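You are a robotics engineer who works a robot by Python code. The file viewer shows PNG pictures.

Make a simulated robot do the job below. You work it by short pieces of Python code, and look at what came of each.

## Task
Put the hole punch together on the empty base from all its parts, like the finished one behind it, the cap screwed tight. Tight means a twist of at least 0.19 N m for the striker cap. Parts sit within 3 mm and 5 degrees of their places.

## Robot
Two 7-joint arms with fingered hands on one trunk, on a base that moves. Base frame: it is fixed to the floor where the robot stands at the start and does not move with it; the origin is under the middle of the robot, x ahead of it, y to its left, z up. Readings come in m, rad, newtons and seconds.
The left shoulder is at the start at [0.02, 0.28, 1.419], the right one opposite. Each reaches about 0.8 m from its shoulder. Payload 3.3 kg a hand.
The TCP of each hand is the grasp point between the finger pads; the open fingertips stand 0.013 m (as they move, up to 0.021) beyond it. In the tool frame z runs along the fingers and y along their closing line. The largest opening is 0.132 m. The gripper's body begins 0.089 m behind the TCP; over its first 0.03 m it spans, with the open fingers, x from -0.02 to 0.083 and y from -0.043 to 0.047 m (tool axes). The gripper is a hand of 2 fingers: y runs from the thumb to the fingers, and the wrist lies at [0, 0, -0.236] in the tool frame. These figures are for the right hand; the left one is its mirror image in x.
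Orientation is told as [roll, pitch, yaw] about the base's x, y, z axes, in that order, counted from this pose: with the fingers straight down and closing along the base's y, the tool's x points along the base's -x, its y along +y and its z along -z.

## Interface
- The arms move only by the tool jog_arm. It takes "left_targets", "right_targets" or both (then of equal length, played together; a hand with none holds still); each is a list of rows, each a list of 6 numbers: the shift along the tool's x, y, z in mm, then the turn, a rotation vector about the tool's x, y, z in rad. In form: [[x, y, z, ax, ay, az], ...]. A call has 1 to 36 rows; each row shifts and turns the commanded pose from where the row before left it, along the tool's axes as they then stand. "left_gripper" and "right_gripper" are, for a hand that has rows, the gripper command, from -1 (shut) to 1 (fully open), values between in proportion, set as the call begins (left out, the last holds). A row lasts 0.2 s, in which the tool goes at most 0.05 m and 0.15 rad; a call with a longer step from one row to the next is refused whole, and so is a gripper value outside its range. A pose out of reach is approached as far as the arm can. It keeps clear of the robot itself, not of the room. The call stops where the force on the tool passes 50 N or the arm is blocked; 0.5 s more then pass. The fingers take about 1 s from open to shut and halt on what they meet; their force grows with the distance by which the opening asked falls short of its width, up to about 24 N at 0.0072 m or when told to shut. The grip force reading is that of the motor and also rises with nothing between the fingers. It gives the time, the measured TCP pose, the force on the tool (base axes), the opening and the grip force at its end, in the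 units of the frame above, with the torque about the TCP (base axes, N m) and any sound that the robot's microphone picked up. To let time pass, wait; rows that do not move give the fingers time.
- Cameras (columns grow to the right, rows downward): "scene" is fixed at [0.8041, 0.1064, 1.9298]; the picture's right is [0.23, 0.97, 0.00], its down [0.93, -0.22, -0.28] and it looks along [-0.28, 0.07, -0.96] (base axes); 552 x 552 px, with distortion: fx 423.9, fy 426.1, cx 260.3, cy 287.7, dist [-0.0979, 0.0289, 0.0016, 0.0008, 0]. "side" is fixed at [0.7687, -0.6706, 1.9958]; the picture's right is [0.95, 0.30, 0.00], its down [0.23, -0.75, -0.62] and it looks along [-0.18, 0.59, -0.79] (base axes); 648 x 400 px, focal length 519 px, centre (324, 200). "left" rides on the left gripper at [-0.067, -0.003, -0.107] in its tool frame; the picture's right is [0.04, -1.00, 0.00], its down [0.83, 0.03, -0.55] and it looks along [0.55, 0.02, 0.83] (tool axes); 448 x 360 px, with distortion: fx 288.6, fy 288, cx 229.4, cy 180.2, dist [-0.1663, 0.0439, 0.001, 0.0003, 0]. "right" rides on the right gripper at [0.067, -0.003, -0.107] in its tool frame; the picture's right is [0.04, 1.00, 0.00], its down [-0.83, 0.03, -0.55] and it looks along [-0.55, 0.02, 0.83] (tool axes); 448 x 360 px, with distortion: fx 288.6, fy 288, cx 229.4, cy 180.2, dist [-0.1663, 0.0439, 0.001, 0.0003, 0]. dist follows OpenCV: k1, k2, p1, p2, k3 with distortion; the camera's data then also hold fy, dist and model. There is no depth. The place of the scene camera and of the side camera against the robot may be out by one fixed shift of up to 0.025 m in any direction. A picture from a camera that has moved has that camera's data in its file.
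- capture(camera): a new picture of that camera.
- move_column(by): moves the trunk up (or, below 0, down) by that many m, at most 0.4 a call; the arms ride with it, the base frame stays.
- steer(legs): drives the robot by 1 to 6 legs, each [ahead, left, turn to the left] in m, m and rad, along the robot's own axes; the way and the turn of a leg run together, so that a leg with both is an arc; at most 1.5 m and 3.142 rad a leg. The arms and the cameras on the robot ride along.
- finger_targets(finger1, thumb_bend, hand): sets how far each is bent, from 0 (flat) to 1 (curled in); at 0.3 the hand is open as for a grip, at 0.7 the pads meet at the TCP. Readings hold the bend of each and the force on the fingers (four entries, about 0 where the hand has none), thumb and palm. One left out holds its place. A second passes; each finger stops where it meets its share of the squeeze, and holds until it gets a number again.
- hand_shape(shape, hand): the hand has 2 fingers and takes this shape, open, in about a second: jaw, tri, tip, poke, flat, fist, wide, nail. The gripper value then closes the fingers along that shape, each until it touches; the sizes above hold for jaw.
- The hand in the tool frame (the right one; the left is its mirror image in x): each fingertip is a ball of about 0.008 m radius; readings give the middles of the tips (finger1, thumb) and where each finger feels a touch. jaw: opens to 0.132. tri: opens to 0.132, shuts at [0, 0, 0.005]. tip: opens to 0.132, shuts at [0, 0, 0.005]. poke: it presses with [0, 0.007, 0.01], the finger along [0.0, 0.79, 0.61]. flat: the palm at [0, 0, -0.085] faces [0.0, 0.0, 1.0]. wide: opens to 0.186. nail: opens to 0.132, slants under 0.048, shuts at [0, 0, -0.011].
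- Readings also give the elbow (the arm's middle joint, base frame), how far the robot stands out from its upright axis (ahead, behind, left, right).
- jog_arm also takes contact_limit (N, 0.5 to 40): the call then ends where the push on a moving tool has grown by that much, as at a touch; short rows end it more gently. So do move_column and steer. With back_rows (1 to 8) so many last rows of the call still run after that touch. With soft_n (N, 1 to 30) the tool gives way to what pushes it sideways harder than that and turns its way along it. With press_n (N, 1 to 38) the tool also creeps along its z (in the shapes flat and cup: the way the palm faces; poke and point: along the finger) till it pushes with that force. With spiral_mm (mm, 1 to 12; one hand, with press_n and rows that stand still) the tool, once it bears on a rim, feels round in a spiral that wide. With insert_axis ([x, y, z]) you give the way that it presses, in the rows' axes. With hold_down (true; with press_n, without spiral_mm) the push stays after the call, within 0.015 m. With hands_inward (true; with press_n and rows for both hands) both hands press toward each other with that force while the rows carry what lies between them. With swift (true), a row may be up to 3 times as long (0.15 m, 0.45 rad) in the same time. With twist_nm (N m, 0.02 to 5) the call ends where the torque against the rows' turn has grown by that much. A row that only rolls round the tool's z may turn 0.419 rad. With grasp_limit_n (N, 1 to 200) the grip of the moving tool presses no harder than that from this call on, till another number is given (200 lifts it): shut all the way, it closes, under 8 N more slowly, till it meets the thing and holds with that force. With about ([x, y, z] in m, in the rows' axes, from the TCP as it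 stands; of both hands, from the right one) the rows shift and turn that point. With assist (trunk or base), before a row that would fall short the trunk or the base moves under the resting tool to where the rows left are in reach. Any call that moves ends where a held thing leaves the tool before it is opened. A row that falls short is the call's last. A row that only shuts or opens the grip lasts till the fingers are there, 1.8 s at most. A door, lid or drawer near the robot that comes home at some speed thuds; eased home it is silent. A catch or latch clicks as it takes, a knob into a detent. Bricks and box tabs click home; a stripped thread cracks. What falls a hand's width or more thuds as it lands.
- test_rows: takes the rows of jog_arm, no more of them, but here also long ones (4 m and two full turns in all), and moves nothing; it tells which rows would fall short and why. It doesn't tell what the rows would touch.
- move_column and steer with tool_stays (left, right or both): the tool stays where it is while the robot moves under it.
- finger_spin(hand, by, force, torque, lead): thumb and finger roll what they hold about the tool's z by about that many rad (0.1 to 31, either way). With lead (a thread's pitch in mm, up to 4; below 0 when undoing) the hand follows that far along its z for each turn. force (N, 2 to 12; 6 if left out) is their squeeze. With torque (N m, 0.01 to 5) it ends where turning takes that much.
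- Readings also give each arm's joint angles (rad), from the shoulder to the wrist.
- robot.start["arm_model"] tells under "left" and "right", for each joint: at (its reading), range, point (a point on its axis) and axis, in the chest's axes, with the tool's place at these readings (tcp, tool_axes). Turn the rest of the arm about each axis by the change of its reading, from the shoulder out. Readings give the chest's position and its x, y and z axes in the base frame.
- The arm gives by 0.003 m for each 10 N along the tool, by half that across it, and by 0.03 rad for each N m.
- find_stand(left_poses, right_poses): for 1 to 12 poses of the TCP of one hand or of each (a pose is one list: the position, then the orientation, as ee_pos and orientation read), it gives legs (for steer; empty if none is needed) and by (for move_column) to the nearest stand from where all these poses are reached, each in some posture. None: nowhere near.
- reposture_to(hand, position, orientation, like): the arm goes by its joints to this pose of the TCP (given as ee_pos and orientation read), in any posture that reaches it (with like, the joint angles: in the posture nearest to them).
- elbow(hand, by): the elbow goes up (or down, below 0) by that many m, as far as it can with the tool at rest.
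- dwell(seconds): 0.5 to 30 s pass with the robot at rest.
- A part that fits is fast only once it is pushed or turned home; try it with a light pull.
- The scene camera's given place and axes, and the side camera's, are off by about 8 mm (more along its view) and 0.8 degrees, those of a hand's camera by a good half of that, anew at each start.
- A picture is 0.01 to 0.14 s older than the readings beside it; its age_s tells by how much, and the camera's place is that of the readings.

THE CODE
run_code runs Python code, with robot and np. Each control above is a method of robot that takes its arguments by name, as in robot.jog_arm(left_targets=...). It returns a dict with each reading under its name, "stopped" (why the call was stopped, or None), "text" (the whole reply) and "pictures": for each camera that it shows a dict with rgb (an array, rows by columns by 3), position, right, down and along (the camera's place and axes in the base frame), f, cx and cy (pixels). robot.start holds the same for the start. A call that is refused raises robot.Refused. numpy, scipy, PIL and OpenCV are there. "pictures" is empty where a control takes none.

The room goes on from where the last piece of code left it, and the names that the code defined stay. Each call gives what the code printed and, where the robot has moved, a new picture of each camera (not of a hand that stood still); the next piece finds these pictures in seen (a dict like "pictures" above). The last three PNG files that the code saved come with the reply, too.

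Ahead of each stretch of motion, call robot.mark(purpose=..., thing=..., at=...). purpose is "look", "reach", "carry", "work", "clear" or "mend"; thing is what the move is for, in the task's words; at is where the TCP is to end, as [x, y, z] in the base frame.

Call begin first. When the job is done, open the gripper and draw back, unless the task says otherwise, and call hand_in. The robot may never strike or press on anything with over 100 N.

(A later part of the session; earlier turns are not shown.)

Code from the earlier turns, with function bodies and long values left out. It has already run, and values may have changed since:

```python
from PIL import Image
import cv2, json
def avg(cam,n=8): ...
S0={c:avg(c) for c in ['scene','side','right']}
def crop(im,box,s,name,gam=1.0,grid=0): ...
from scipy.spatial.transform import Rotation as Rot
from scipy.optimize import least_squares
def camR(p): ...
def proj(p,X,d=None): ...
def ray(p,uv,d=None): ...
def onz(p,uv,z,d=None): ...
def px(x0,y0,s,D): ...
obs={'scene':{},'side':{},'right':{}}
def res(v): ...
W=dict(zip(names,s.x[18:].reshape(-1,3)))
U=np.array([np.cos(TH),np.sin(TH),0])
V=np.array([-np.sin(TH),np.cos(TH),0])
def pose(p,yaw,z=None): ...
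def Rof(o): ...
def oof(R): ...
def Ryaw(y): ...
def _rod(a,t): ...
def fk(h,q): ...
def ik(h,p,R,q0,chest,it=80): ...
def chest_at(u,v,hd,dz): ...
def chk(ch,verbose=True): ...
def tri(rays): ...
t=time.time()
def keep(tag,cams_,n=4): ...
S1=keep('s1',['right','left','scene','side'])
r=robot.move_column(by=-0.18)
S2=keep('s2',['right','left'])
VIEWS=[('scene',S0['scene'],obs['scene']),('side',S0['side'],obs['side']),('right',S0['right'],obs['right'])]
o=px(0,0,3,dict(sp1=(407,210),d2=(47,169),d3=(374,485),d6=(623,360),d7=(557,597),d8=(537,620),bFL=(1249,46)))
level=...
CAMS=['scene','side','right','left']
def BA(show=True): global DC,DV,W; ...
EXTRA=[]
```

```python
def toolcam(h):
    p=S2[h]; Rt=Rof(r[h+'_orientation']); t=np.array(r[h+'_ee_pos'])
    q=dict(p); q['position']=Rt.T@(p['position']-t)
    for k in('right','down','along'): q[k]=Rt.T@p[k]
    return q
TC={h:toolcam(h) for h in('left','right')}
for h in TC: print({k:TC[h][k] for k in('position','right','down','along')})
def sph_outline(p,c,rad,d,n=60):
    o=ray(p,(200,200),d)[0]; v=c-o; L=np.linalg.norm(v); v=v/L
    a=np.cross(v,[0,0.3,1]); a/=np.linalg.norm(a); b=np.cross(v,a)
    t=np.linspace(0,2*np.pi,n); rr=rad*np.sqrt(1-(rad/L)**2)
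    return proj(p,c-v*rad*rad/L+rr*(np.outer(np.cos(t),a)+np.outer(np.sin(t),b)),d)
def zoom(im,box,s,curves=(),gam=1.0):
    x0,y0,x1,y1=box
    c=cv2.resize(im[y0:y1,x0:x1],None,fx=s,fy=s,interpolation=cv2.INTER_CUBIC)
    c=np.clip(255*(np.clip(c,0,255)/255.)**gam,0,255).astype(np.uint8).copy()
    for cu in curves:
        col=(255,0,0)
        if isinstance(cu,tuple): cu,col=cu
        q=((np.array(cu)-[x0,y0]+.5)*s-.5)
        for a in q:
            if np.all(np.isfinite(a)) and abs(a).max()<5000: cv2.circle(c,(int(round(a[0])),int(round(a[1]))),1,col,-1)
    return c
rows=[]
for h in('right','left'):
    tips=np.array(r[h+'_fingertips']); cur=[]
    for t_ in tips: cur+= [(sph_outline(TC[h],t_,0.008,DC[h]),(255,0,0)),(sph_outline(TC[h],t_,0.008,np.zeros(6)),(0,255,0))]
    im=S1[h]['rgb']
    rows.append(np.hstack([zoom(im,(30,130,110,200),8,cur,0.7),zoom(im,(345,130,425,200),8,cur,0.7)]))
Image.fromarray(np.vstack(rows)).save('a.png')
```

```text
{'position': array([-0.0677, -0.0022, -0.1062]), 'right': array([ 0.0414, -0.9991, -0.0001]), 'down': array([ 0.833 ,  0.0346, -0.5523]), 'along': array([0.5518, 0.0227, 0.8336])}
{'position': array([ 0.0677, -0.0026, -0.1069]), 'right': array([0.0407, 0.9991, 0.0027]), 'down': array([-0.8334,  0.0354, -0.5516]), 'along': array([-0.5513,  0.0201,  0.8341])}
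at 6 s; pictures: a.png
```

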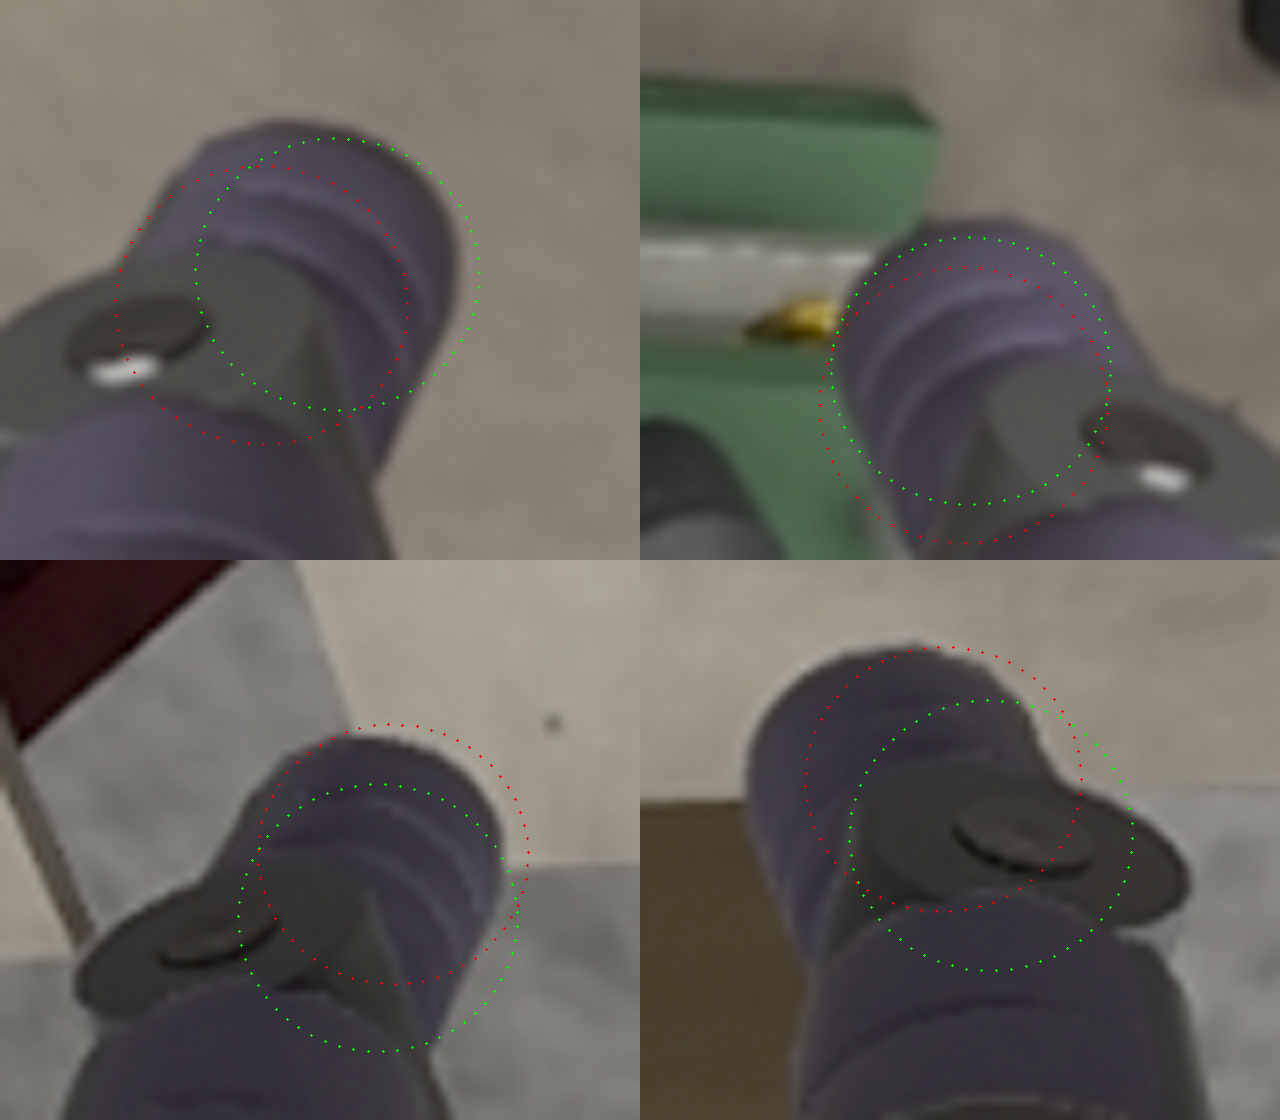

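```python
for h,sg in(('right',1),('left',-1)):
    TC[h]['position']=np.array([0.0675*sg,-0.0026,-0.1068])
TIPS=np.array([[0,0.0742,0.005],[0,-0.0745,0.005]])
TOB={'right':[(1,144.6,86.9,1),(0,156.6,369.25,-1)],'left':[(0,151.6,92.4,1),(1,140.25,357.75,-1)]}
def tipres(X,idx,D):
    out=[]
    for h in TOB:
        for i,vt,ui,sg in TOB[h]:
            o=sph_outline_fast(TC[h],TIPS[i],0.0085,D[CAMS.index(h)])
            out+=[(o[:,1].min()-vt)/1.5,((o[:,0].max() if sg>0 else o[:,0].min())-ui)/1.2]
    return np.array(out)
def sph_outline_fast(p,c,rad,d,n=90):
    o=p['position']+camR(p).T@d[:3]; v=c-o; L=np.linalg.norm(v); v=v/L
    a=np.cross(v,[0,0.3,1]); a/=np.linalg.norm(a); b=np.cross(v,a)
    t=np.linspace(0,2*np.pi,n); rr=rad*np.sqrt(1-(rad/L)**2)
    return proj(p,c-v*rad*rad/L+rr*(np.outer(np.cos(t),a)+np.outer(np.sin(t),b)),d)
EXTRA=[tipres]
VIEWS[5][2].pop('bFL',None)
BA(['die','pocket','pK','pN','sp1','sp2','d2','sC','neck','punch','cap','cK'])
print(tipres(None,None,np.array([DC[c] for c in CAMS])))
def circ(c,rad,n=48,R=np.eye(3)):
    t=np.linspace(0,2*np.pi,n,endpoint=False); return np.array(c)+rad*np.c_[np.cos(t),np.sin(t),0*t]@R.T
def diam(vi,k,pts,z=None):
    c,p,o=VIEWS[vi]; z=W[k][2] if z is None else z
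    q=[onz(p,u,z,DC[c]+DV[vi]) for u in pts]; return np.linalg.norm(q[0]-q[1])*1000
f=lambda x0,y0,s,a,b:[(x0+a[0]/s-.5,y0+a[1]/s-.5),(x0+b[0]/s-.5,y0+b[1]/s-.5)]
print('spring OD/ID',diam(6,'sp1',f(0,0,3,(351,208),(463,212))),diam(6,'sp1',f(0,0,3,(370,208),(445,212))))
print('die OD/ID',diam(1,'die',f(300,235,8,(478,602),(591,602))),diam(1,'die',f(300,235,8,(513,602),(555,602))))
print('pocket',diam(3,'pocket',f(185,0,5,(981,480),(1078,470))))
print('steel holes',diam(4,'sS',f(0,0,3,(892,366),(944,364))),diam(4,'sC',f(0,0,3,(864,203),(907,201))),diam(4,'sB',f(0,0,3,(807,14),(880,12))))
print('thin post top',diam(3,'pN',f(185,0,5,(988,596),(1036,596))))
print('punch head',diam(4,'punch',f(0,0,3,(554,547),(625,547))))
print('neck',diam(1,'neck',f(300,235,8,(436,933),(539,933))),diam(1,'tB',f(300,235,8,(250,941),(322,941))),diam(1,'tS',f(300,235,8,(652,951),(714,951))))
```

```text
cost 56.7
scene [-3.5548 -6.5224  0.3515 -1.442  -4.0944 -0.6919] sd [3.6 3.5 1.7 3.5 3.4 2.3]
side [ 0.0443  4.4402  4.3885 -0.2393 -6.0661 -2.5976] sd [3.5 3.9 2.9 2.9 2.6 2.4]
right [ 0.0419 -0.6079  3.4798 -3.7313 -0.3667 -0.8608] sd [0.5 0.6 0.7 2.1 2.  2.1]
left [ 3.9348  3.6196 -5.237   4.6568 -3.2524 -2.3199] sd [0.7 0.7 0.8 3.2 2.7 2.3]
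view dev [[0.2, 0.2, -0.2, -0.6, 1.2, 0.2], [-0.1, -0.3, -0.1, 0.9, -0.1, -0.7], [0.0, 0.3, 0.1, -0.7, -0.2, 0.5], [-0.4, 0.1, -0.1, -0.5, -1.6, -0.2], [0.1, -0.5, 0.3, 1.1, 0.2, -0.1]]
pK [0.5412 0.1716 0.971 ] [0.9 1.  1.1] [0.0, 0.0]
pN [0.509 0.277 0.971] [0.7 0.8 1. ] [0.2, 0.2, 0.2]
pocket [0.5256 0.2245 0.8707] [0.8 0.8 1. ] [0.1, 0.3, 0.2, 0.0]
cK [0.5411 0.1712 0.8851] [0.8 0.9 1.1] [0.1, 0.2, 0.1]
sC [0.5442 0.4312 0.8587] [0.8 0.6 1.2] [0.1, 0.6, 0.2, 0.0, 0.1]
punch [0.4542 0.495  0.9381] [1.  0.6 1.4] [0.2, 0.1, 0.1, 0.1]
sp1 [0.6662 0.1141 0.8868] [0.8 0.7 1.2] [0.2, 0.4, 0.6, 0.2, 0.1]
sp2 [ 0.7595 -0.1036  0.8868] [1.3 1.  1.2] [0.3, 0.3, 0.3, 0.4]
die [ 0.6945 -0.1219  0.8728] [1.2 1.  1.3] [0.1, 0.2, 0.1, 0.2]
neck [ 0.7071 -0.2235  0.8741] [1.5 1.1 1.5] [0.1, 0.1, 0.1]
d2 [ 0.6979 -0.0193  0.8494] [1.1 0.9 1.1] [0.1, 0.3, 0.1, 0.2, 0.1]
cap [0.6509 0.5811 0.8827] [1.  1.9 2.4] [0.7, 0.3, 0.6]
[ 0.0504  0.0092  0.1587 -0.0267 -0.1603  0.0908  0.1398  0.2609]
spring OD/ID 32.216568464945496 21.54129382334742
die OD/ID 33.11206912696884 12.307151146730442
pocket 32.95079837894683
steel holes 17.322966576804266 12.99800502881675 20.161997802974476
thin post top 13.255871095631077
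punch head 18.38670092691386
neck 28.61810543345098 20.16684854139229 17.32811136626957
at 6 s; pictures: none, as the robot has not moved
```

```python
from scipy.spatial.transform import Slerp
from scipy.interpolate import PchipInterpolator
ST=dict(r)
def upd(x):
    global ST
    ST=dict(ST); ST.update({k:v for k,v in x.items() if k!='pictures'}); return x
def cur(h): return np.array(ST[h+'_ee_pos'],float),Rof(ST[h+'_orientation'])
def yaw_of(h): return np.degrees(ST[h+'_orientation'][2])
def torows(poses):
    out=[]
    for (p0,Ra),(p1,Rb) in zip(poses[:-1],poses[1:]):
        out.append([float(x) for x in np.r_[Ra.T@(p1-p0)*1000,Rot.from_matrix(Ra.T@Rb).as_rotvec()]])
    return out
def plan(h,wps,step=0.04,astep=0.13,n=None,blend=0.03,ease=True):
    """wps: list of (pos,R); polyline with rounded corners, eased"""
    P=[cur(h)]+[(np.array(p,float),R) for p,R in wps]
    c=[max(np.linalg.norm(b[0]-a[0])/step,Rot.from_matrix(a[1].T@b[1]).magnitude()/astep,1e-6) for a,b in zip(P[:-1],P[1:])]
    T=np.r_[0,np.cumsum(c)]; sl=Slerp(T,Rot.from_matrix([p[1] for p in P])); pp=np.array([p[0] for p in P])
    lin=lambda t:np.array([np.interp(t,T,pp[:,i]) for i in range(3)])
    def at(t):
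        for i in range(1,len(P)-1):
            La=np.linalg.norm(pp[i]-pp[i-1]); Lb=np.linalg.norm(pp[i+1]-pp[i])
            a=c[i-1]*min(0.5,blend/max(La,1e-6)); b=c[i]*min(0.5,blend/max(Lb,1e-6))
            if T[i]-a<t<T[i]+b:
                s=(t-T[i]+a)/(a+b); return (1-s)**2*lin(T[i]-a)+2*s*(1-s)*pp[i]+s*s*lin(T[i]+b)
        return lin(t)
    if n is None: n=int(np.ceil(T[-1]+(1 if ease and T[-1]>2 else 0)))
    w=np.ones(n)
    if ease and n>3: w[0]=w[-1]=0.5
    ts=np.r_[0,np.cumsum(w)]/w.sum()*T[-1]; ts=np.clip(ts,0,T[-1])
    return torows([(at(t),sl(t).as_matrix()) for t in ts])
def gcmd(o): return float(np.clip(o/0.132*2-1,-1,1))
def show(h,x=None):
    x=x or ST
    print(h,'stopped:',x.get('stopped'),'t',x['t'],'pos',np.array(x[h+'_ee_pos']),'ori',np.round(np.degrees(x[h+'_orientation']),2),'F',x[h+'_contact_force'],'M',x[h+'_moment'],'open',x[h+'_opening'],'grip',x[h+'_finger_force'],'tips',x[h+'_fingertips'],'ff',x[h+'_finger forces'],'q',x[h+'_joint angles'])
    ex=[l for l in x['text'].split('\n') if not l.startswith(('left_','right_','t:','trunk','robot x','stands','chest'))]
    if ex: print('   ',ex)
def jog(h,rows,g=None,**kw):
    a={h+'_targets':rows}
    if g is not None: a[h+'_gripper']=g
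    x=upd(robot.jog_arm(**a,**kw)); show(h,x); return x
def test(h,rows):
    t=robot.test_rows(**{h+'_targets':rows})['text']; print('test:',t); return t
Z=np.array([0,0,1.])
def at_z(p,z): return np.array([p[0],p[1],z])
rows=plan('right',[(at_z(W['die'],0.945),Ryaw(65))])
print(len(rows)); test('right',rows)
```

```text
10
test: every row is in reach
right fingertips at the last pose, as now bent (base frame): [[0.625, -0.092, 0.939], [0.759, -0.155, 0.939]]
at 6 s; pictures: scene, side
```

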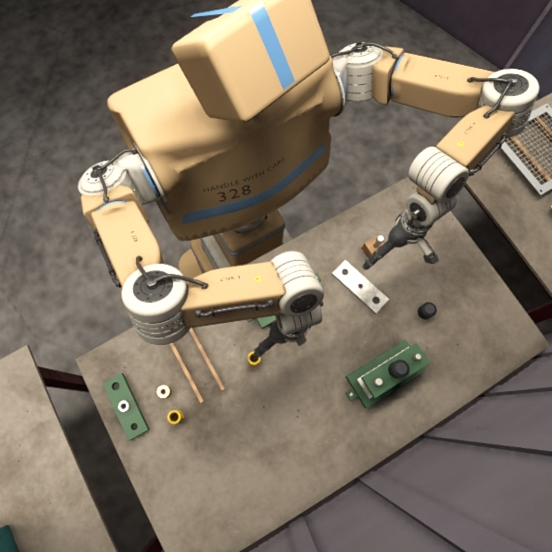

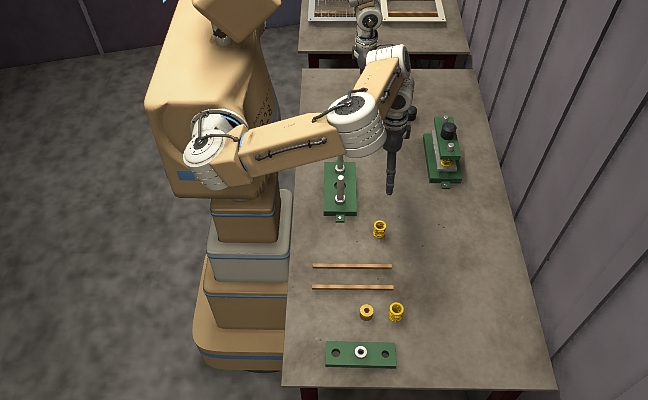

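```python
robot.mark(purpose='reach',thing='die',at=[0.6945,-0.122,0.878])
jog('right',rows,gcmd(0.056))
S3=keep('s3',['right'])
def pred(p,c,keys):
    return {k:proj(p,W[k],DC[c])[0] for k in keys}
def overlay(p,c,box,s,cur=(),gam=0.85,name='a.png',grid=20):
    im=zoom(p['rgb'],box,s,cur,gam); x0,y0,x1,y1=box
    for x in range((x0//grid+1)*grid,x1,grid):
        X=int((x-x0+.5)*s); cv2.line(im,(X,0),(X,8),(255,0,0),1); cv2.putText(im,str(x),(X-12,20),0,.4,(255,0,0),1)
    for y in range((y0//grid+1)*grid,y1,grid):
        Y=int((y-y0+.5)*s); cv2.line(im,(0,Y),(8,Y),(255,0,0),1); cv2.putText(im,str(y),(10,Y+4),0,.4,(255,0,0),1)
    Image.fromarray(im).save(name)
p=S3['right']
overlay(p,'right',(0,0,448,360),3,[proj(p,circ(W[k],0.016),DC['right']) for k in('die','sp2','sp1')]+[proj(p,circ(W[k],0.003,12),DC['right']) for k in('d1','d2','d3','d6','d7','d8')])
```

```text
right stopped: None t 9.3 pos [ 0.6914 -0.1224  0.9433] ori [ 0.11 -0.06 64.92] F [0.3, 0.6, -1.2] M [-0.01, 0.01, -0.02] open 0.0554 grip 0.1 tips [[0.0005, 0.0356, 0.0052], [0.0003, -0.0377, 0.0045]] ff [0.0, 0.0, 0.0, 0.0, 0.0, 0.1] q [2.126, 1.045, -2.288, 1.944, -1.251, 0.155, -0.01]
    ["right joints allow a turn about the tool's z of: [2.967, -2.967]"]
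at 9 s; pictures: scene, right, side, a.png
```

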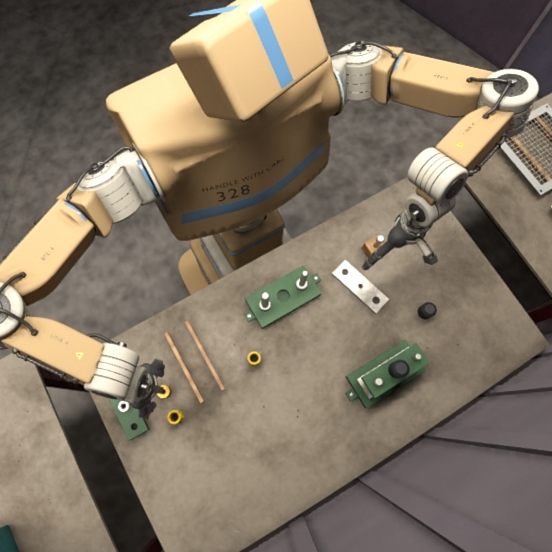

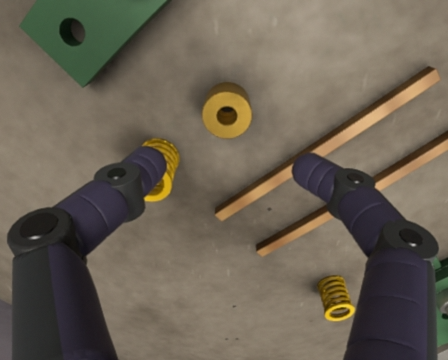

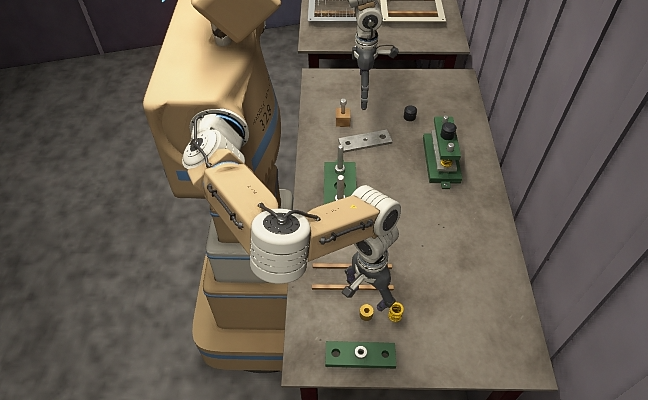

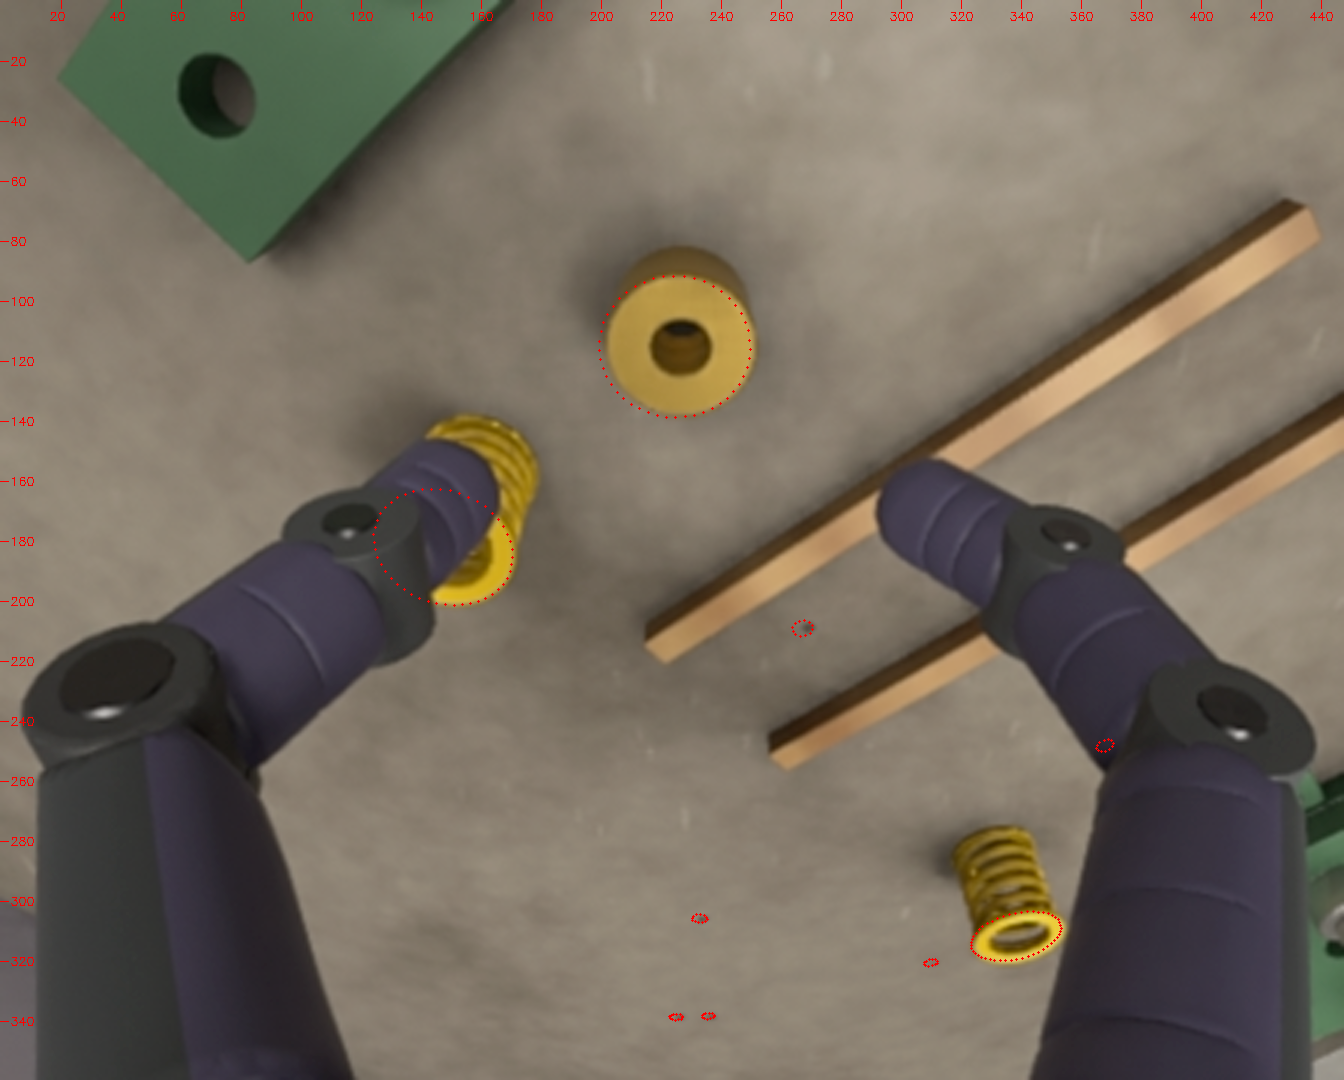

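```python
from scipy.ndimage import map_coordinates, gaussian_filter
def fitcirc(p,c,cen,rad,d=None,ang=None,win=0.002,R=np.eye(3),fixr=False,it=3,n=72,pol=0,verbose=True):
    d=DC[c] if d is None else d
    im=p.get('f32',p['rgb'].astype(np.float32)); cen=np.array(cen,float)
    t=np.linspace(0,2*np.pi,n,endpoint=False) if ang is None else np.radians(ang)
    dirs=np.c_[np.cos(t),np.sin(t),0*t]@R.T
    for k in range(it):
        s=np.linspace(-win,win,41); E=[];wt=[]
        for dv in dirs:
            uv=proj(p,cen+np.outer(rad+s,dv),d)
            if uv.min()<1 or uv[:,0].max()>im.shape[1]-2 or uv[:,1].max()>im.shape[0]-2: E.append(0);wt.append(0);continue
            pr=np.array([map_coordinates(im[...,j],[uv[:,1],uv[:,0]],order=1) for j in range(3)])
            gr=np.gradient(gaussian_filter(pr,(0,2),mode='nearest'),axis=1)
            g=np.linalg.norm(gr,axis=0) if pol==0 else np.maximum(pol*gr.sum(0),0)
            i=g[2:-2].argmax()+2; m=(g>0.6*g[i])&(abs(np.arange(41)-i)<=8)
            E.append((s[m]*g[m]).sum()/max(g[m].sum(),1e-9)); wt.append(1.0 if g[i]>0.25 else 0)
        E=np.array(E);wt=np.array(wt)
        A=np.c_[np.cos(t),np.sin(t),np.ones_like(t)*(0 if fixr else 1)]
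        f=least_squares(lambda x:wt*(A@x-E),np.zeros(3),loss='cauchy',f_scale=0.00015,x_scale=1e-3)
        cen=cen+R@np.r_[f.x[:2],0]; rad+=f.x[2]*(0 if fixr else 1); win=max(win*0.7,0.0012)
    e=(A@f.x-E)[wt>0]
    if verbose: print('circle',cen,'dia %.2f'%(rad*2000),'mad %.2f'%(np.median(abs(e))*1000),'inl %d/%d'%((abs(e)<0.0003).sum(),len(t)))
    return cen,rad
def speck(p,uv,w=4):
    im=p['f32'].mean(2); x,y=int(round(uv[0])),int(round(uv[1])); a=im[y-w:y+w+1,x-w:x+w+1]
    b=np.median(a)-a; b=np.maximum(b-0.4*b.max(),0); Y,X=np.mgrid[y-w:y+w+1,x-w:x+w+1]
    return ((b*X).sum()/b.sum(),(b*Y).sum()/b.sum())
p=S3['right']; o={}
c1,_=fitcirc(p,'right',W['die'],0.016); c2,_=fitcirc(p,'right',c1,0.0063); o['die']=proj(p,(c1+c2)/2,DC['right'])[0]
c1,_=fitcirc(p,'right',W['tS'],0.0087); o['tS']=proj(p,c1,DC['right'])[0]
c1,_=fitcirc(p,'right',W['sp1'],0.016); o['sp1']=proj(p,c1,DC['right'])[0]
o.update(px(0,0,3,dict(t3=(56,78),t4=(248,263))))
for k in('d2','d3','d7','d8'): o[k]=speck(p,proj(p,W[k],DC['right'])[0],3)
VIEWS.append(('right',p,o))
BA(['die','pocket','pK','pN','sp1','sp2','d2','neck'])
```

```text
circle [ 0.6931 -0.1217  0.8728] dia 31.15 mad 0.06 inl 72/72
circle [ 0.6932 -0.1217  0.8728] dia 13.03 mad 0.06 inl 72/72
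circle [ 0.7593 -0.2079  0.8641] dia 16.87 mad 0.07 inl 72/72
circle [0.6651 0.1157 0.8868] dia 32.43 mad 0.25 inl 40/72
cost 61.0
scene [-3.6958 -7.0142  0.8043 -1.4922 -4.1567  1.0968] sd [3.4 3.5 1.4 3.4 3.2 1.9]
side [-1.5189  3.593   5.3083 -0.6589 -5.2532 -1.1628] sd [3.2 3.7 2.4 2.8 2.6 2.1]
right [ 0.0446 -0.6009  3.3188 -3.0236 -1.3759  0.2786] sd [0.5 0.5 0.7 1.3 1.8 1.6]
left [ 3.9969  3.6133 -5.23    4.6054 -3.2646 -0.8675] sd [0.7 0.7 0.8 3.2 2.6 2.1]
view dev [[0.3, 0.2, -0.3, -0.7, 1.7, 0.0], [-0.1, -0.3, -0.1, 1.0, -0.2, -0.6], [0.1, 0.3, 0.1, -0.8, 0.0, 0.6], [-0.3, 0.1, -0.1, -0.3, -1.8, -0.0], [0.1, -0.6, 0.2, 1.3, 0.0, 0.1], [-0.2, 0.0, 0.2, -0.2, -0.2, -0.0]]
pK [0.5408 0.1715 0.9712] [0.8 0.9 1. ] [0.0, 0.0]
pN [0.5088 0.2768 0.9712] [0.6 0.7 0.9] [0.2, 0.2, 0.2]
pocket [0.5254 0.2243 0.871 ] [0.7 0.7 0.9] [0.1, 0.3, 0.2, 0.1]
sp1 [0.6656 0.1138 0.8874] [0.5 0.5 0.9] [0.2, 0.3, 0.7, 0.2, 0.1, 0.2]
sp2 [ 0.7585 -0.1039  0.8874] [0.8 0.7 0.9] [0.3, 0.3, 0.3, 0.4]
die [ 0.6934 -0.1221  0.8734] [0.6 0.6 1. ] [0.1, 0.1, 0.1, 0.3, 0.1]
neck [ 0.7059 -0.2236  0.8748] [0.9 0.8 1.4] [0.1, 0.1, 0.1]
d2 [ 0.6969 -0.0196  0.85  ] [0.6 0.6 0.9] [0.0, 0.2, 0.1, 0.3, 0.2, 0.3]
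at 9 s; pictures: none, as the robot has not moved
```

```python
p=S1['left']; d=DC['left']+DV[3]
c1,r1=fitcirc(p,'left',W['pocket'],0.0165,d=d,win=0.003)
cur_=[(proj(p,circ(c1-Z*dz,r1),d),col) for dz,col in[(0,(255,0,0)),(0.008,(255,255,0)),(0.014,(0,255,255))]]
cur_+=[(proj(p,circ(at_z(W['pN'],z),rr),d),(255,0,255)) for z,rr in[(0.871,0.014),(0.886,0.014),(0.886,0.008),(0.969,0.008)]]
overlay(p,'left',(340,70,448,130),12,cur_,0.6)
```

```text
circle [0.5248 0.224  0.871 ] dia 32.90 mad 0.22 inl 45/72
at 9 s; pictures: a.png
```

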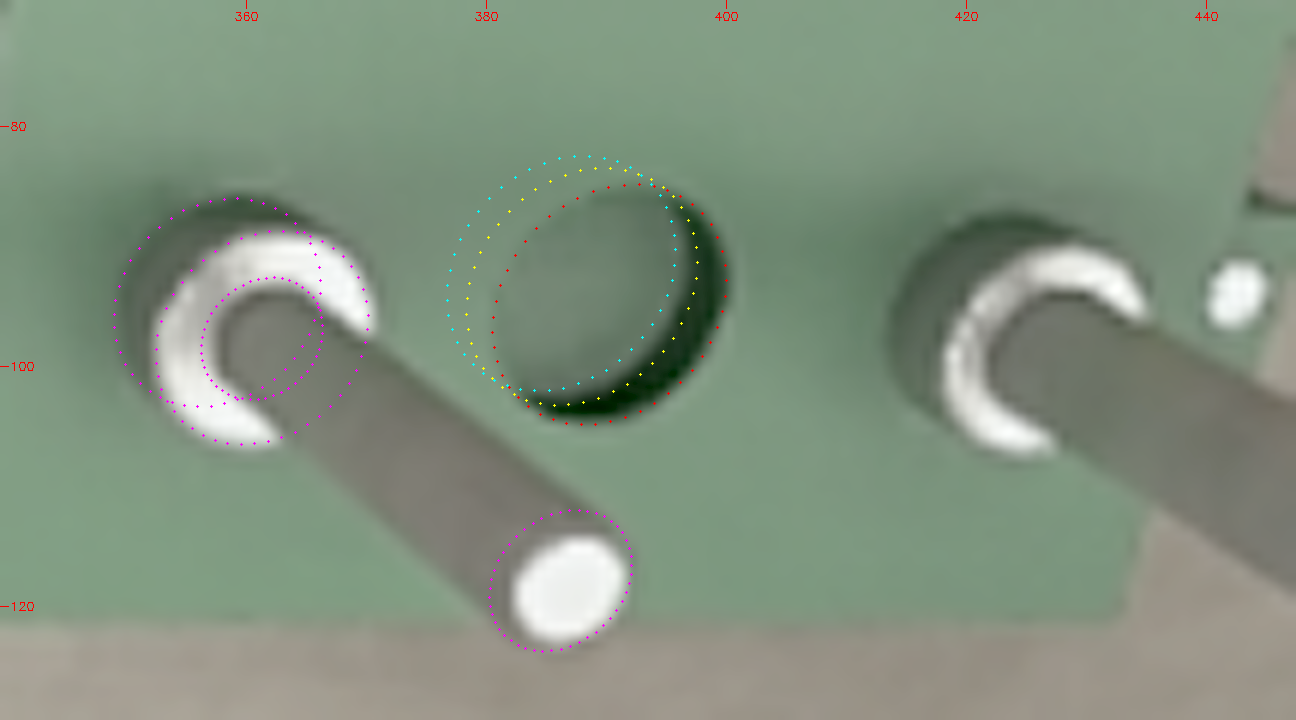

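```python
tg=at_z(W['die'],0.8738)
jog('right',plan('right',[(tg+Z*0.03,Ryaw(65)),(tg,Ryaw(65))],step=0.02))
print(tg-cur('right')[0])
S4=keep('s4',['right'])
p=S4['right']
c1,_=fitcirc(p,'right',W['die'],0.0156); c2,_=fitcirc(p,'right',c1,0.0065)
print('die in tool',cur('right')[1].T@(c1-cur('right')[0]))
```

```text
right stopped: None t 10.7 pos [ 0.6937 -0.1223  0.8749] ori [ 0.23  0.06 64.92] F [-0.1, 0.4, 0.8] M [0.04, -0.01, 0.0] open 0.0553 grip 0.2 tips [[0.0005, 0.0356, 0.0052], [0.0003, -0.0377, 0.0045]] ff [0.1, 0.0, 0.0, 0.1, 0.1, 0.1] q [1.831, 1.042, -2.197, 1.845, -1.136, 0.009, -0.075]
    ["right joints allow a turn about the tool's z of: [3.142, -2.967]"]
[-0.0003  0.0002 -0.0011]
circle [ 0.6924 -0.1222  0.8734] dia 31.14 mad 0.07 inl 66/72
circle [ 0.6922 -0.1222  0.8734] dia 13.24 mad 0.05 inl 57/72
die in tool [0.0004 0.0012 0.0015]
at 11 s; pictures: scene, right, side
```

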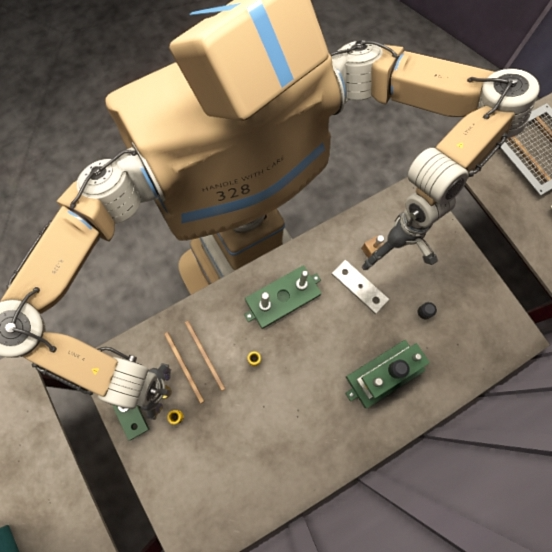

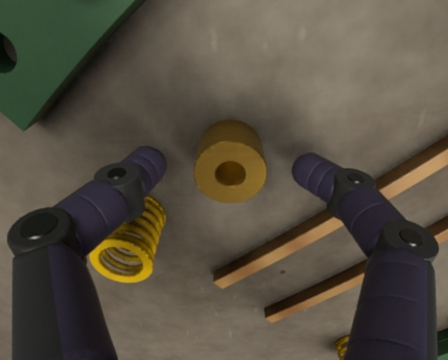

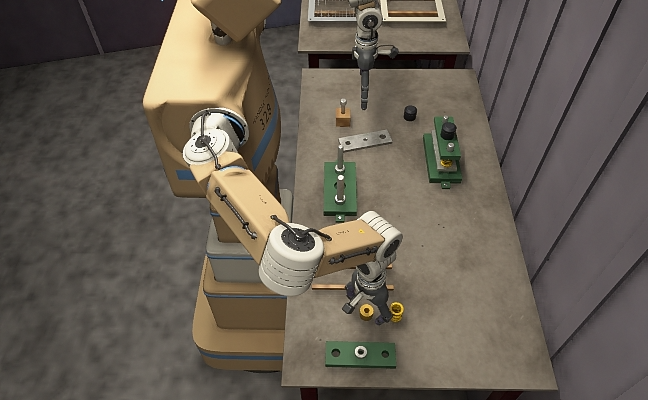

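```python
jog('right',[[0.3,1.2,1.5,0,0,0],[0]*6,[0]*6,[0]*6],-1,grasp_limit_n=16)
S5=keep('s5',['right'])
p=S5['right']
c1,_=fitcirc(p,'right',W['die'],0.0156); c2,_=fitcirc(p,'right',c1,0.0065)
print('die in tool',cur('right')[1].T@(c1-cur('right')[0]))
overlay(p,'right',(150,100,320,230),7,[proj(p,circ(c1,0.0156),DC['right'])],0.7)
```

```text
right stopped: None t 12.0 pos [ 0.6916 -0.1219  0.8736] ori [ 0.11 -0.06 64.92] F [-1.0, -0.2, -0.7] M [-0.02, 0.02, 0.01] open 0.0269 grip 11.4 tips [[-0.0001, 0.0221, 0.006], [0.0005, -0.0241, 0.0048]] ff [1.3, 0.0, 0.1, 0.0, 0.7, 0.0] q [1.826, 1.042, -2.197, 1.85, -1.133, 0.003, -0.07]
    ["right joints allow a turn about the tool's z of: [3.142, -2.967]"]
circle [ 0.6915 -0.1203  0.8734] dia 31.19 mad 0.07 inl 67/72
circle [ 0.6914 -0.1203  0.8734] dia 13.24 mad 0.06 inl 60/72
die in tool [-0.0014  0.0008  0.0002]
at 12 s; pictures: scene, right, side, a.png
```

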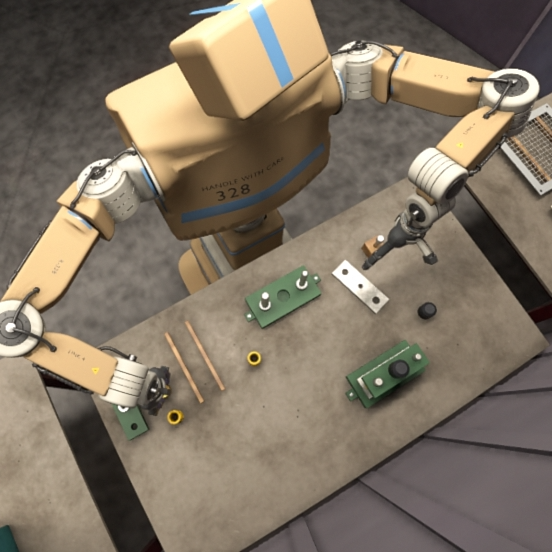

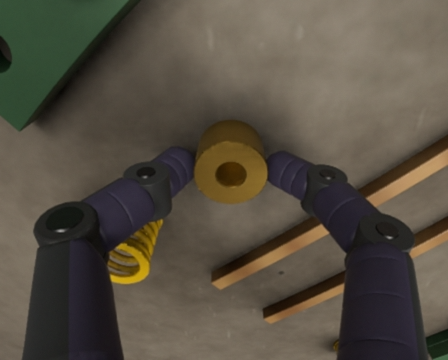

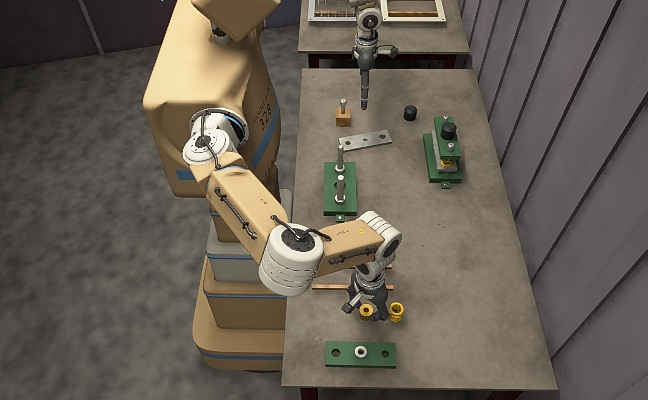

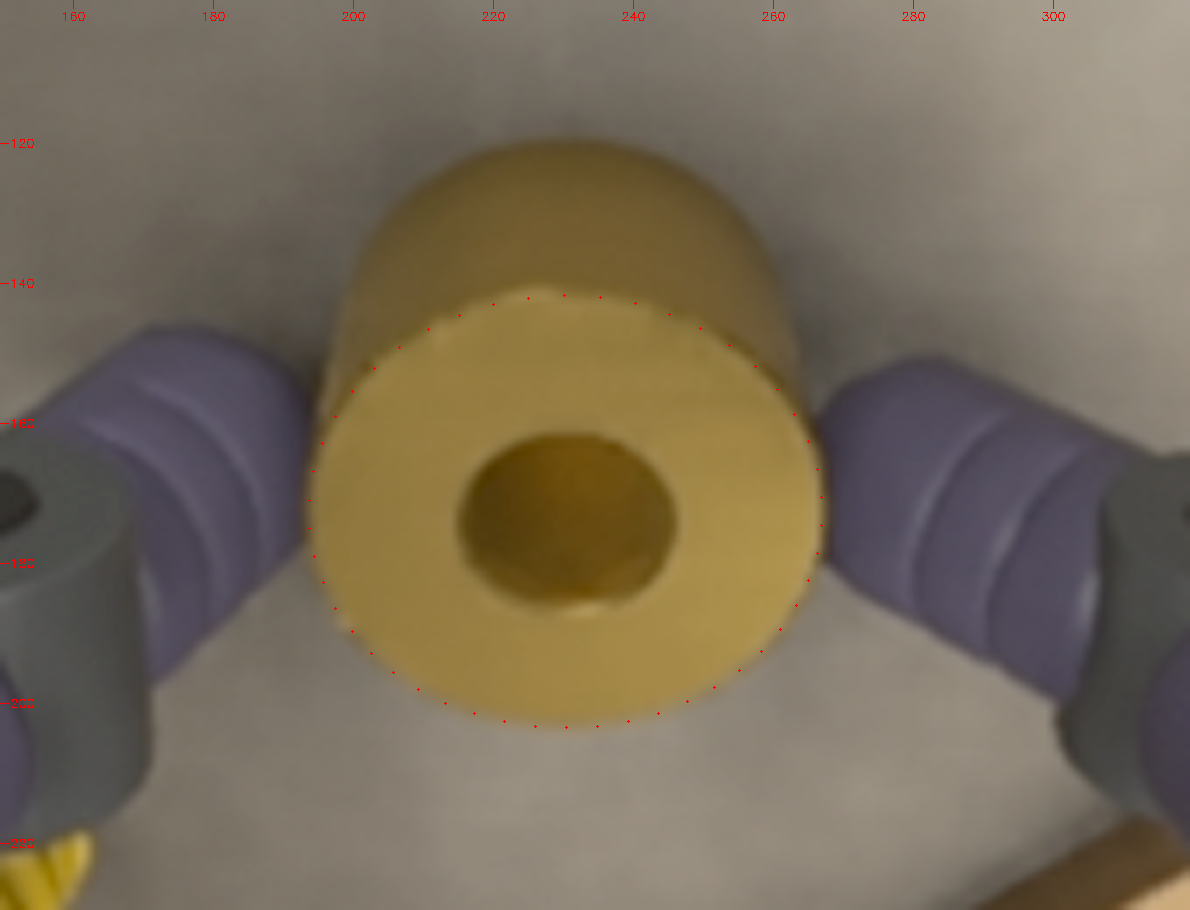

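```python
x=upd(robot.capture(camera='right')); show('right',x)
p=x['pictures']['right']; t,Rt=cur('right')
print(Rt.T@(p['position']-t), Rt.T@p['along'])
def tc(h,p):
    q=dict(TC[h]); q['rgb']=p['rgb']; q['f32']=p.get('f32',p['rgb'].astype(np.float32)); return q
for S in (S4,S5,{'right':p}):
    q=tc('right',S['right']); fitcirc(q,'right',[0,0,0.0005],0.0156,win=0.003)
```

```text
Traceback (most recent call last):
  File "code21", line 2, in <module>
    x=upd(robot.capture(camera='right')); show('right',x)
                                          ~~~~^^^^^^^^^^^
  File "code15", line 36, in show
    print(h,'stopped:',x.get('stopped'),'t',x['t'],'pos',np.array(x[h+'_ee_pos']),'ori',np.round(np.degrees(x[h+'_orientation']),2),'F',x[h+'_contact_force'],'M',x[h+'_moment'],'open',x[h+'_opening'],'grip',x[h+'_finger_force'],'tips',x[h+'_fingertips'],'ff',x[h+'_finger forces'],'q',x[h+'_joint angles'])
                                            ~^^^^^
KeyError: 't'
at 12 s; pictures: none, as the robot has not moved
```

```python
def tc(h,p):
    q=dict(TC[h]); q['rgb']=p['rgb']; q['f32']=p.get('f32',p['rgb'].astype(np.float32)); return q
for S in (S4,S5):
    q=tc('right',S['right']); fitcirc(q,'right',[0,0,0.0005],0.0156,win=0.003)
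p0,_=cur('right'); pk=W['pocket']
rows=plan('right',[(p0+Z*0.05,Ryaw(65)),(at_z(W['pK'],1.025)-V*0.06+U*0.02,Ryaw(65)),(at_z(pk,1.025),Ryaw(65)),(at_z(pk,0.965),Ryaw(65))],step=0.035)
print(len(rows)); t=test('right',rows)
if t.startswith('every'):
    robot.mark(purpose='carry',thing='die',at=[float(pk[0]),float(pk[1]),0.885])
    jog('right',[[0,0,0,0,0,0]]+rows)
    S6=keep('s6',['right']); p=S6['right']
    fitcirc(tc('right',p),'right',[0,0,0.0005],0.0156,win=0.003)
    overlay(p,'right',(0,0,448,300),3,[proj(p,circ(pk,0.0165),DC['right'])]+[proj(p,circ(W[k],0.008),DC['right']) for k in('pK','pN')]+[proj(p,circ(W[k],0.014),DC['right']) for k in('cK','cN')],0.7)
```

```text
circle [-0.     -0.0002  0.0005] dia 31.02 mad 0.07 inl 69/72
circle [-0.0003  0.0001  0.0005] dia 31.38 mad 0.06 inl 67/72
16
test: every row is in reach
right fingertips at the last pose, as now bent (base frame): [[0.505, 0.232, 0.957], [0.546, 0.213, 0.958]]
right stopped: None t 15.9 pos [0.5249 0.2254 0.9618] ori [-0.11  0.46 65.43] F [-0.3, -0.8, -1.6] M [0.0, 0.0, 0.0] open 0.0259 grip 15.5 tips [[-0.0003, 0.0213, 0.0051], [0.0005, -0.0207, 0.0039]] ff [15.0, 0.0, 0.1, 0.1, 14.8, 0.0] q [1.969, -0.089, -1.84, 1.904, -1.168, 0.265, 1.148]
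    ["right joints allow a turn about the tool's z of: [1.92, -3.665]"]
circle [-0.001   0.0009  0.0005] dia 31.58 mad 0.11 inl 58/72
at 16 s; pictures: scene, right, side, a.png
```

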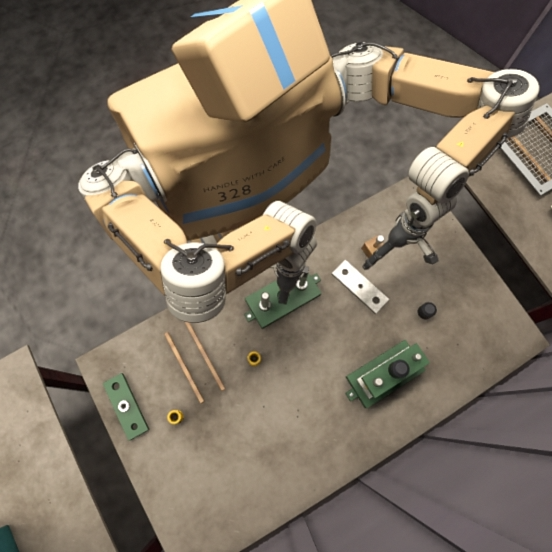

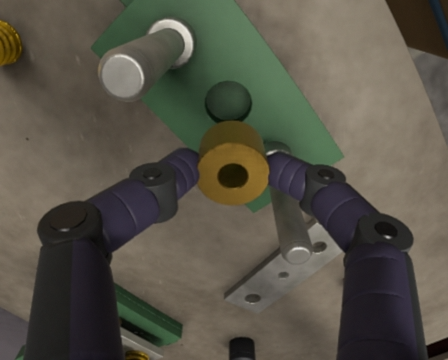

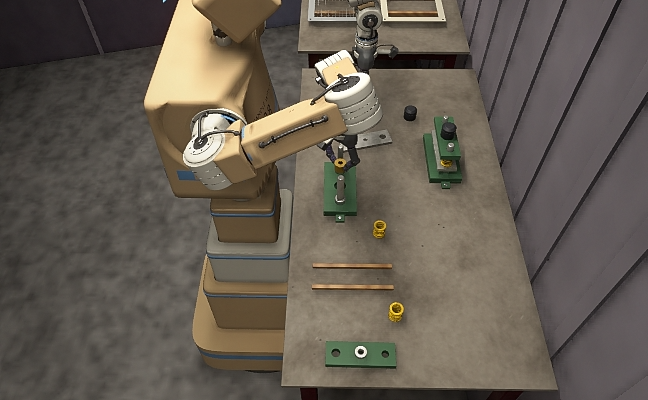

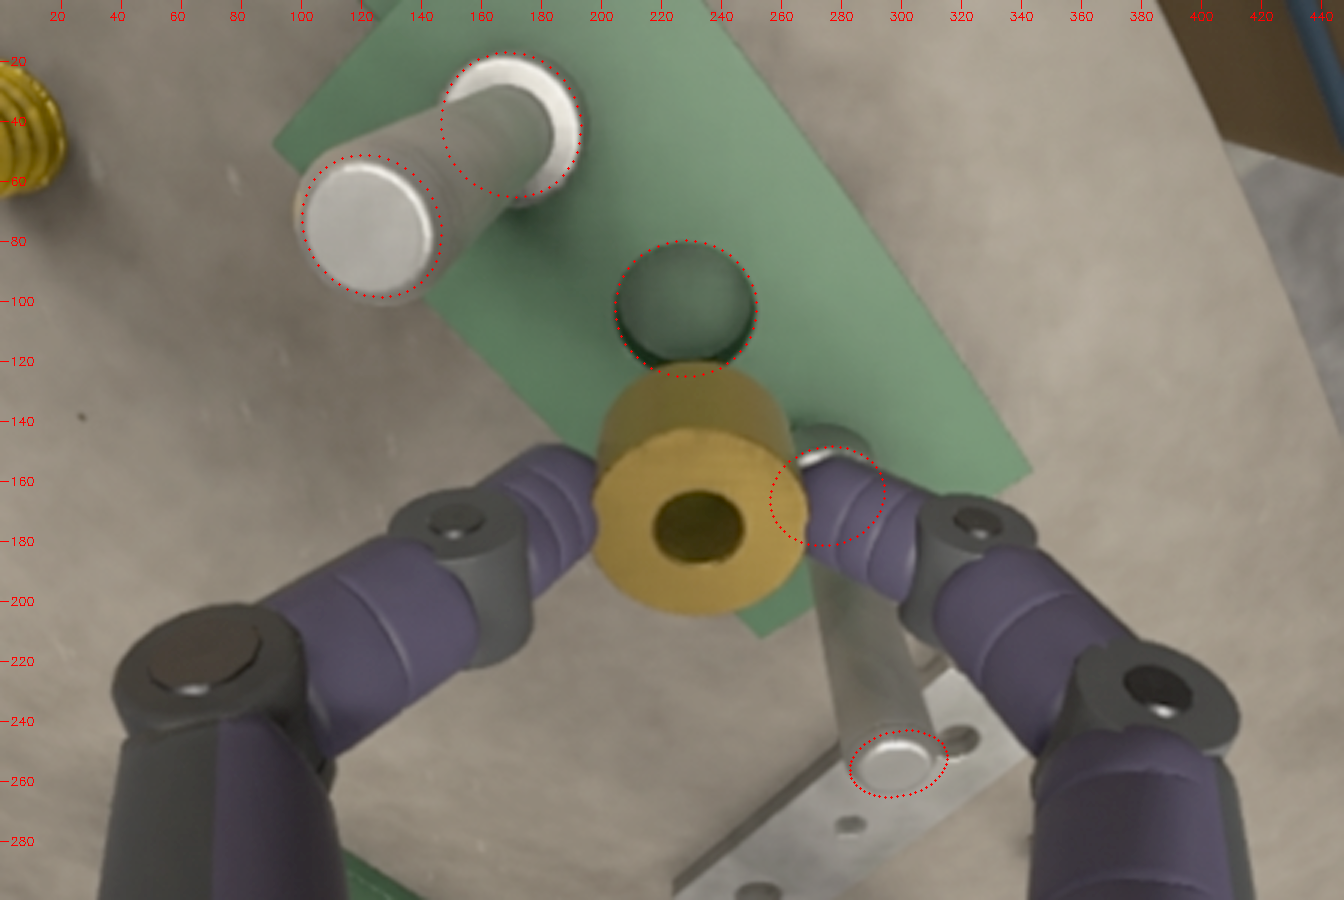

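```python
def picpose(h,p):
    """tool pose belonging to a hand picture"""
    Rt=camR(p).T@camR(TC[h]); u_,_,v_=np.linalg.svd(Rt); Rt=u_@v_
    return np.array(p['position'])-Rt@TC[h]['position'],Rt
p=S6['right']; o={}
c1,_=fitcirc(p,'right',W['pocket'],0.0165); o['pocket']=proj(p,c1,DC['right'])[0]
c2,_=fitcirc(p,'right',W['pK'],0.0072,win=0.001,pol=-1); o['pK']=proj(p,c2,DC['right'])[0]
c3,_=fitcirc(p,'right',W['pN'],0.0058,win=0.001,pol=-1); o['pN']=proj(p,c3,DC['right'])[0]
c4,_=fitcirc(p,'right',W['cK'],0.0135,win=0.001,pol=-1); o['cK']=proj(p,c4,DC['right'])[0]
o.update(px(0,0,3,dict(bFR=(272,146),bNL=(1034,469),bFL=(762,637),sC=(850,824),s3=(672,893))))
o['d6']=speck(p,(26.8,138.5))
VIEWS.append(('right',p,o))
BA(['pocket','pK','pN','cK','cN','sC','d2'])
print(picpose('right',p)[0],cur('right')[0])
q=tc('right',p)
top,rt=fitcirc(q,'right',[0,0.0009,-0.001],0.0156)
bot,rb=fitcirc(q,'right',top+[0,0,0.0234],0.0156,ang=np.arange(-65,66,4),fixr=True)
overlay(q,'right',(180,70,290,220),8,[proj(q,circ(top,rt),DC['right']),proj(q,circ(bot,rb),DC['right'])],0.7)
```

```text
circle [0.5256 0.2244 0.871 ] dia 32.93 mad 0.07 inl 60/72
circle [0.5412 0.1715 0.9712] dia 14.47 mad 0.07 inl 72/72
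circle [0.5095 0.2767 0.9712] dia 11.58 mad 0.08 inl 70/72
circle [0.5417 0.1718 0.8854] dia 28.10 mad 0.14 inl 42/72
cost 69.2
scene [-3.4832 -6.6284  0.6459 -1.1364 -4.3296  1.5262] sd [3.2 3.3 1.3 3.3 3.1 1.8]
side [-1.6163  3.8281  5.4419 -0.4623 -5.15   -0.7457] sd [3.1 3.4 2.3 2.6 2.5 2. ]
right [ 0.464  -0.8054  3.1494 -3.5423 -2.9447  0.3921] sd [0.5 0.5 0.7 1.2 1.6 1.3]
left [ 3.977   3.5045 -5.5078  4.2307 -3.3523 -0.8645] sd [0.7 0.7 0.8 3.  2.5 2. ]
view dev [[0.3, 0.2, -0.3, -0.6, 2.3, 0.1], [-0.1, -0.3, -0.2, 1.0, -0.2, -0.7], [0.1, 0.3, 0.1, -0.7, -0.0, 0.7], [-0.3, 0.1, -0.1, -0.3, -1.4, -0.1], [0.1, -0.5, 0.2, 1.2, 0.2, -0.0], [-0.2, 0.1, 0.3, -0.2, -0.1, -0.3], [0.1, -0.2, -0.1, 0.0, -0.7, 0.4]]
pK [0.5409 0.1712 0.9711] [0.5 0.5 0.8] [0.1, 0.1, 0.0]
pN [0.5092 0.2767 0.9711] [0.5 0.6 0.7] [0.1, 0.1, 0.3, 0.1]
pocket [0.5254 0.2241 0.8711] [0.5 0.5 0.8] [0.0, 0.4, 0.2, 0.2, 0.1]
cK [0.5413 0.1714 0.8858] [0.5 0.5 0.9] [0.1, 0.3, 0.3, 0.2]
cN [0.5095 0.2765 0.8857] [0.6 0.6 0.9] [0.2, 0.2, 0.4, 0.4]
sC [0.5443 0.431  0.8589] [0.6 0.5 0.9] [0.1, 0.6, 0.2, 0.1, 0.2, 0.4]
d2 [ 0.6968 -0.0198  0.8501] [0.5 0.6 0.8] [0.0, 0.2, 0.1, 0.3, 0.2, 0.3]
[0.5247 0.2261 0.963 ] [0.5249 0.2254 0.9618]
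circle [ 0.0001  0.0011 -0.001 ] dia 31.12 mad 0.11 inl 57/72
circle [0.0005 0.0007 0.0224] dia 31.20 mad 0.07 inl 32/33
at 16 s; pictures: a.png
```

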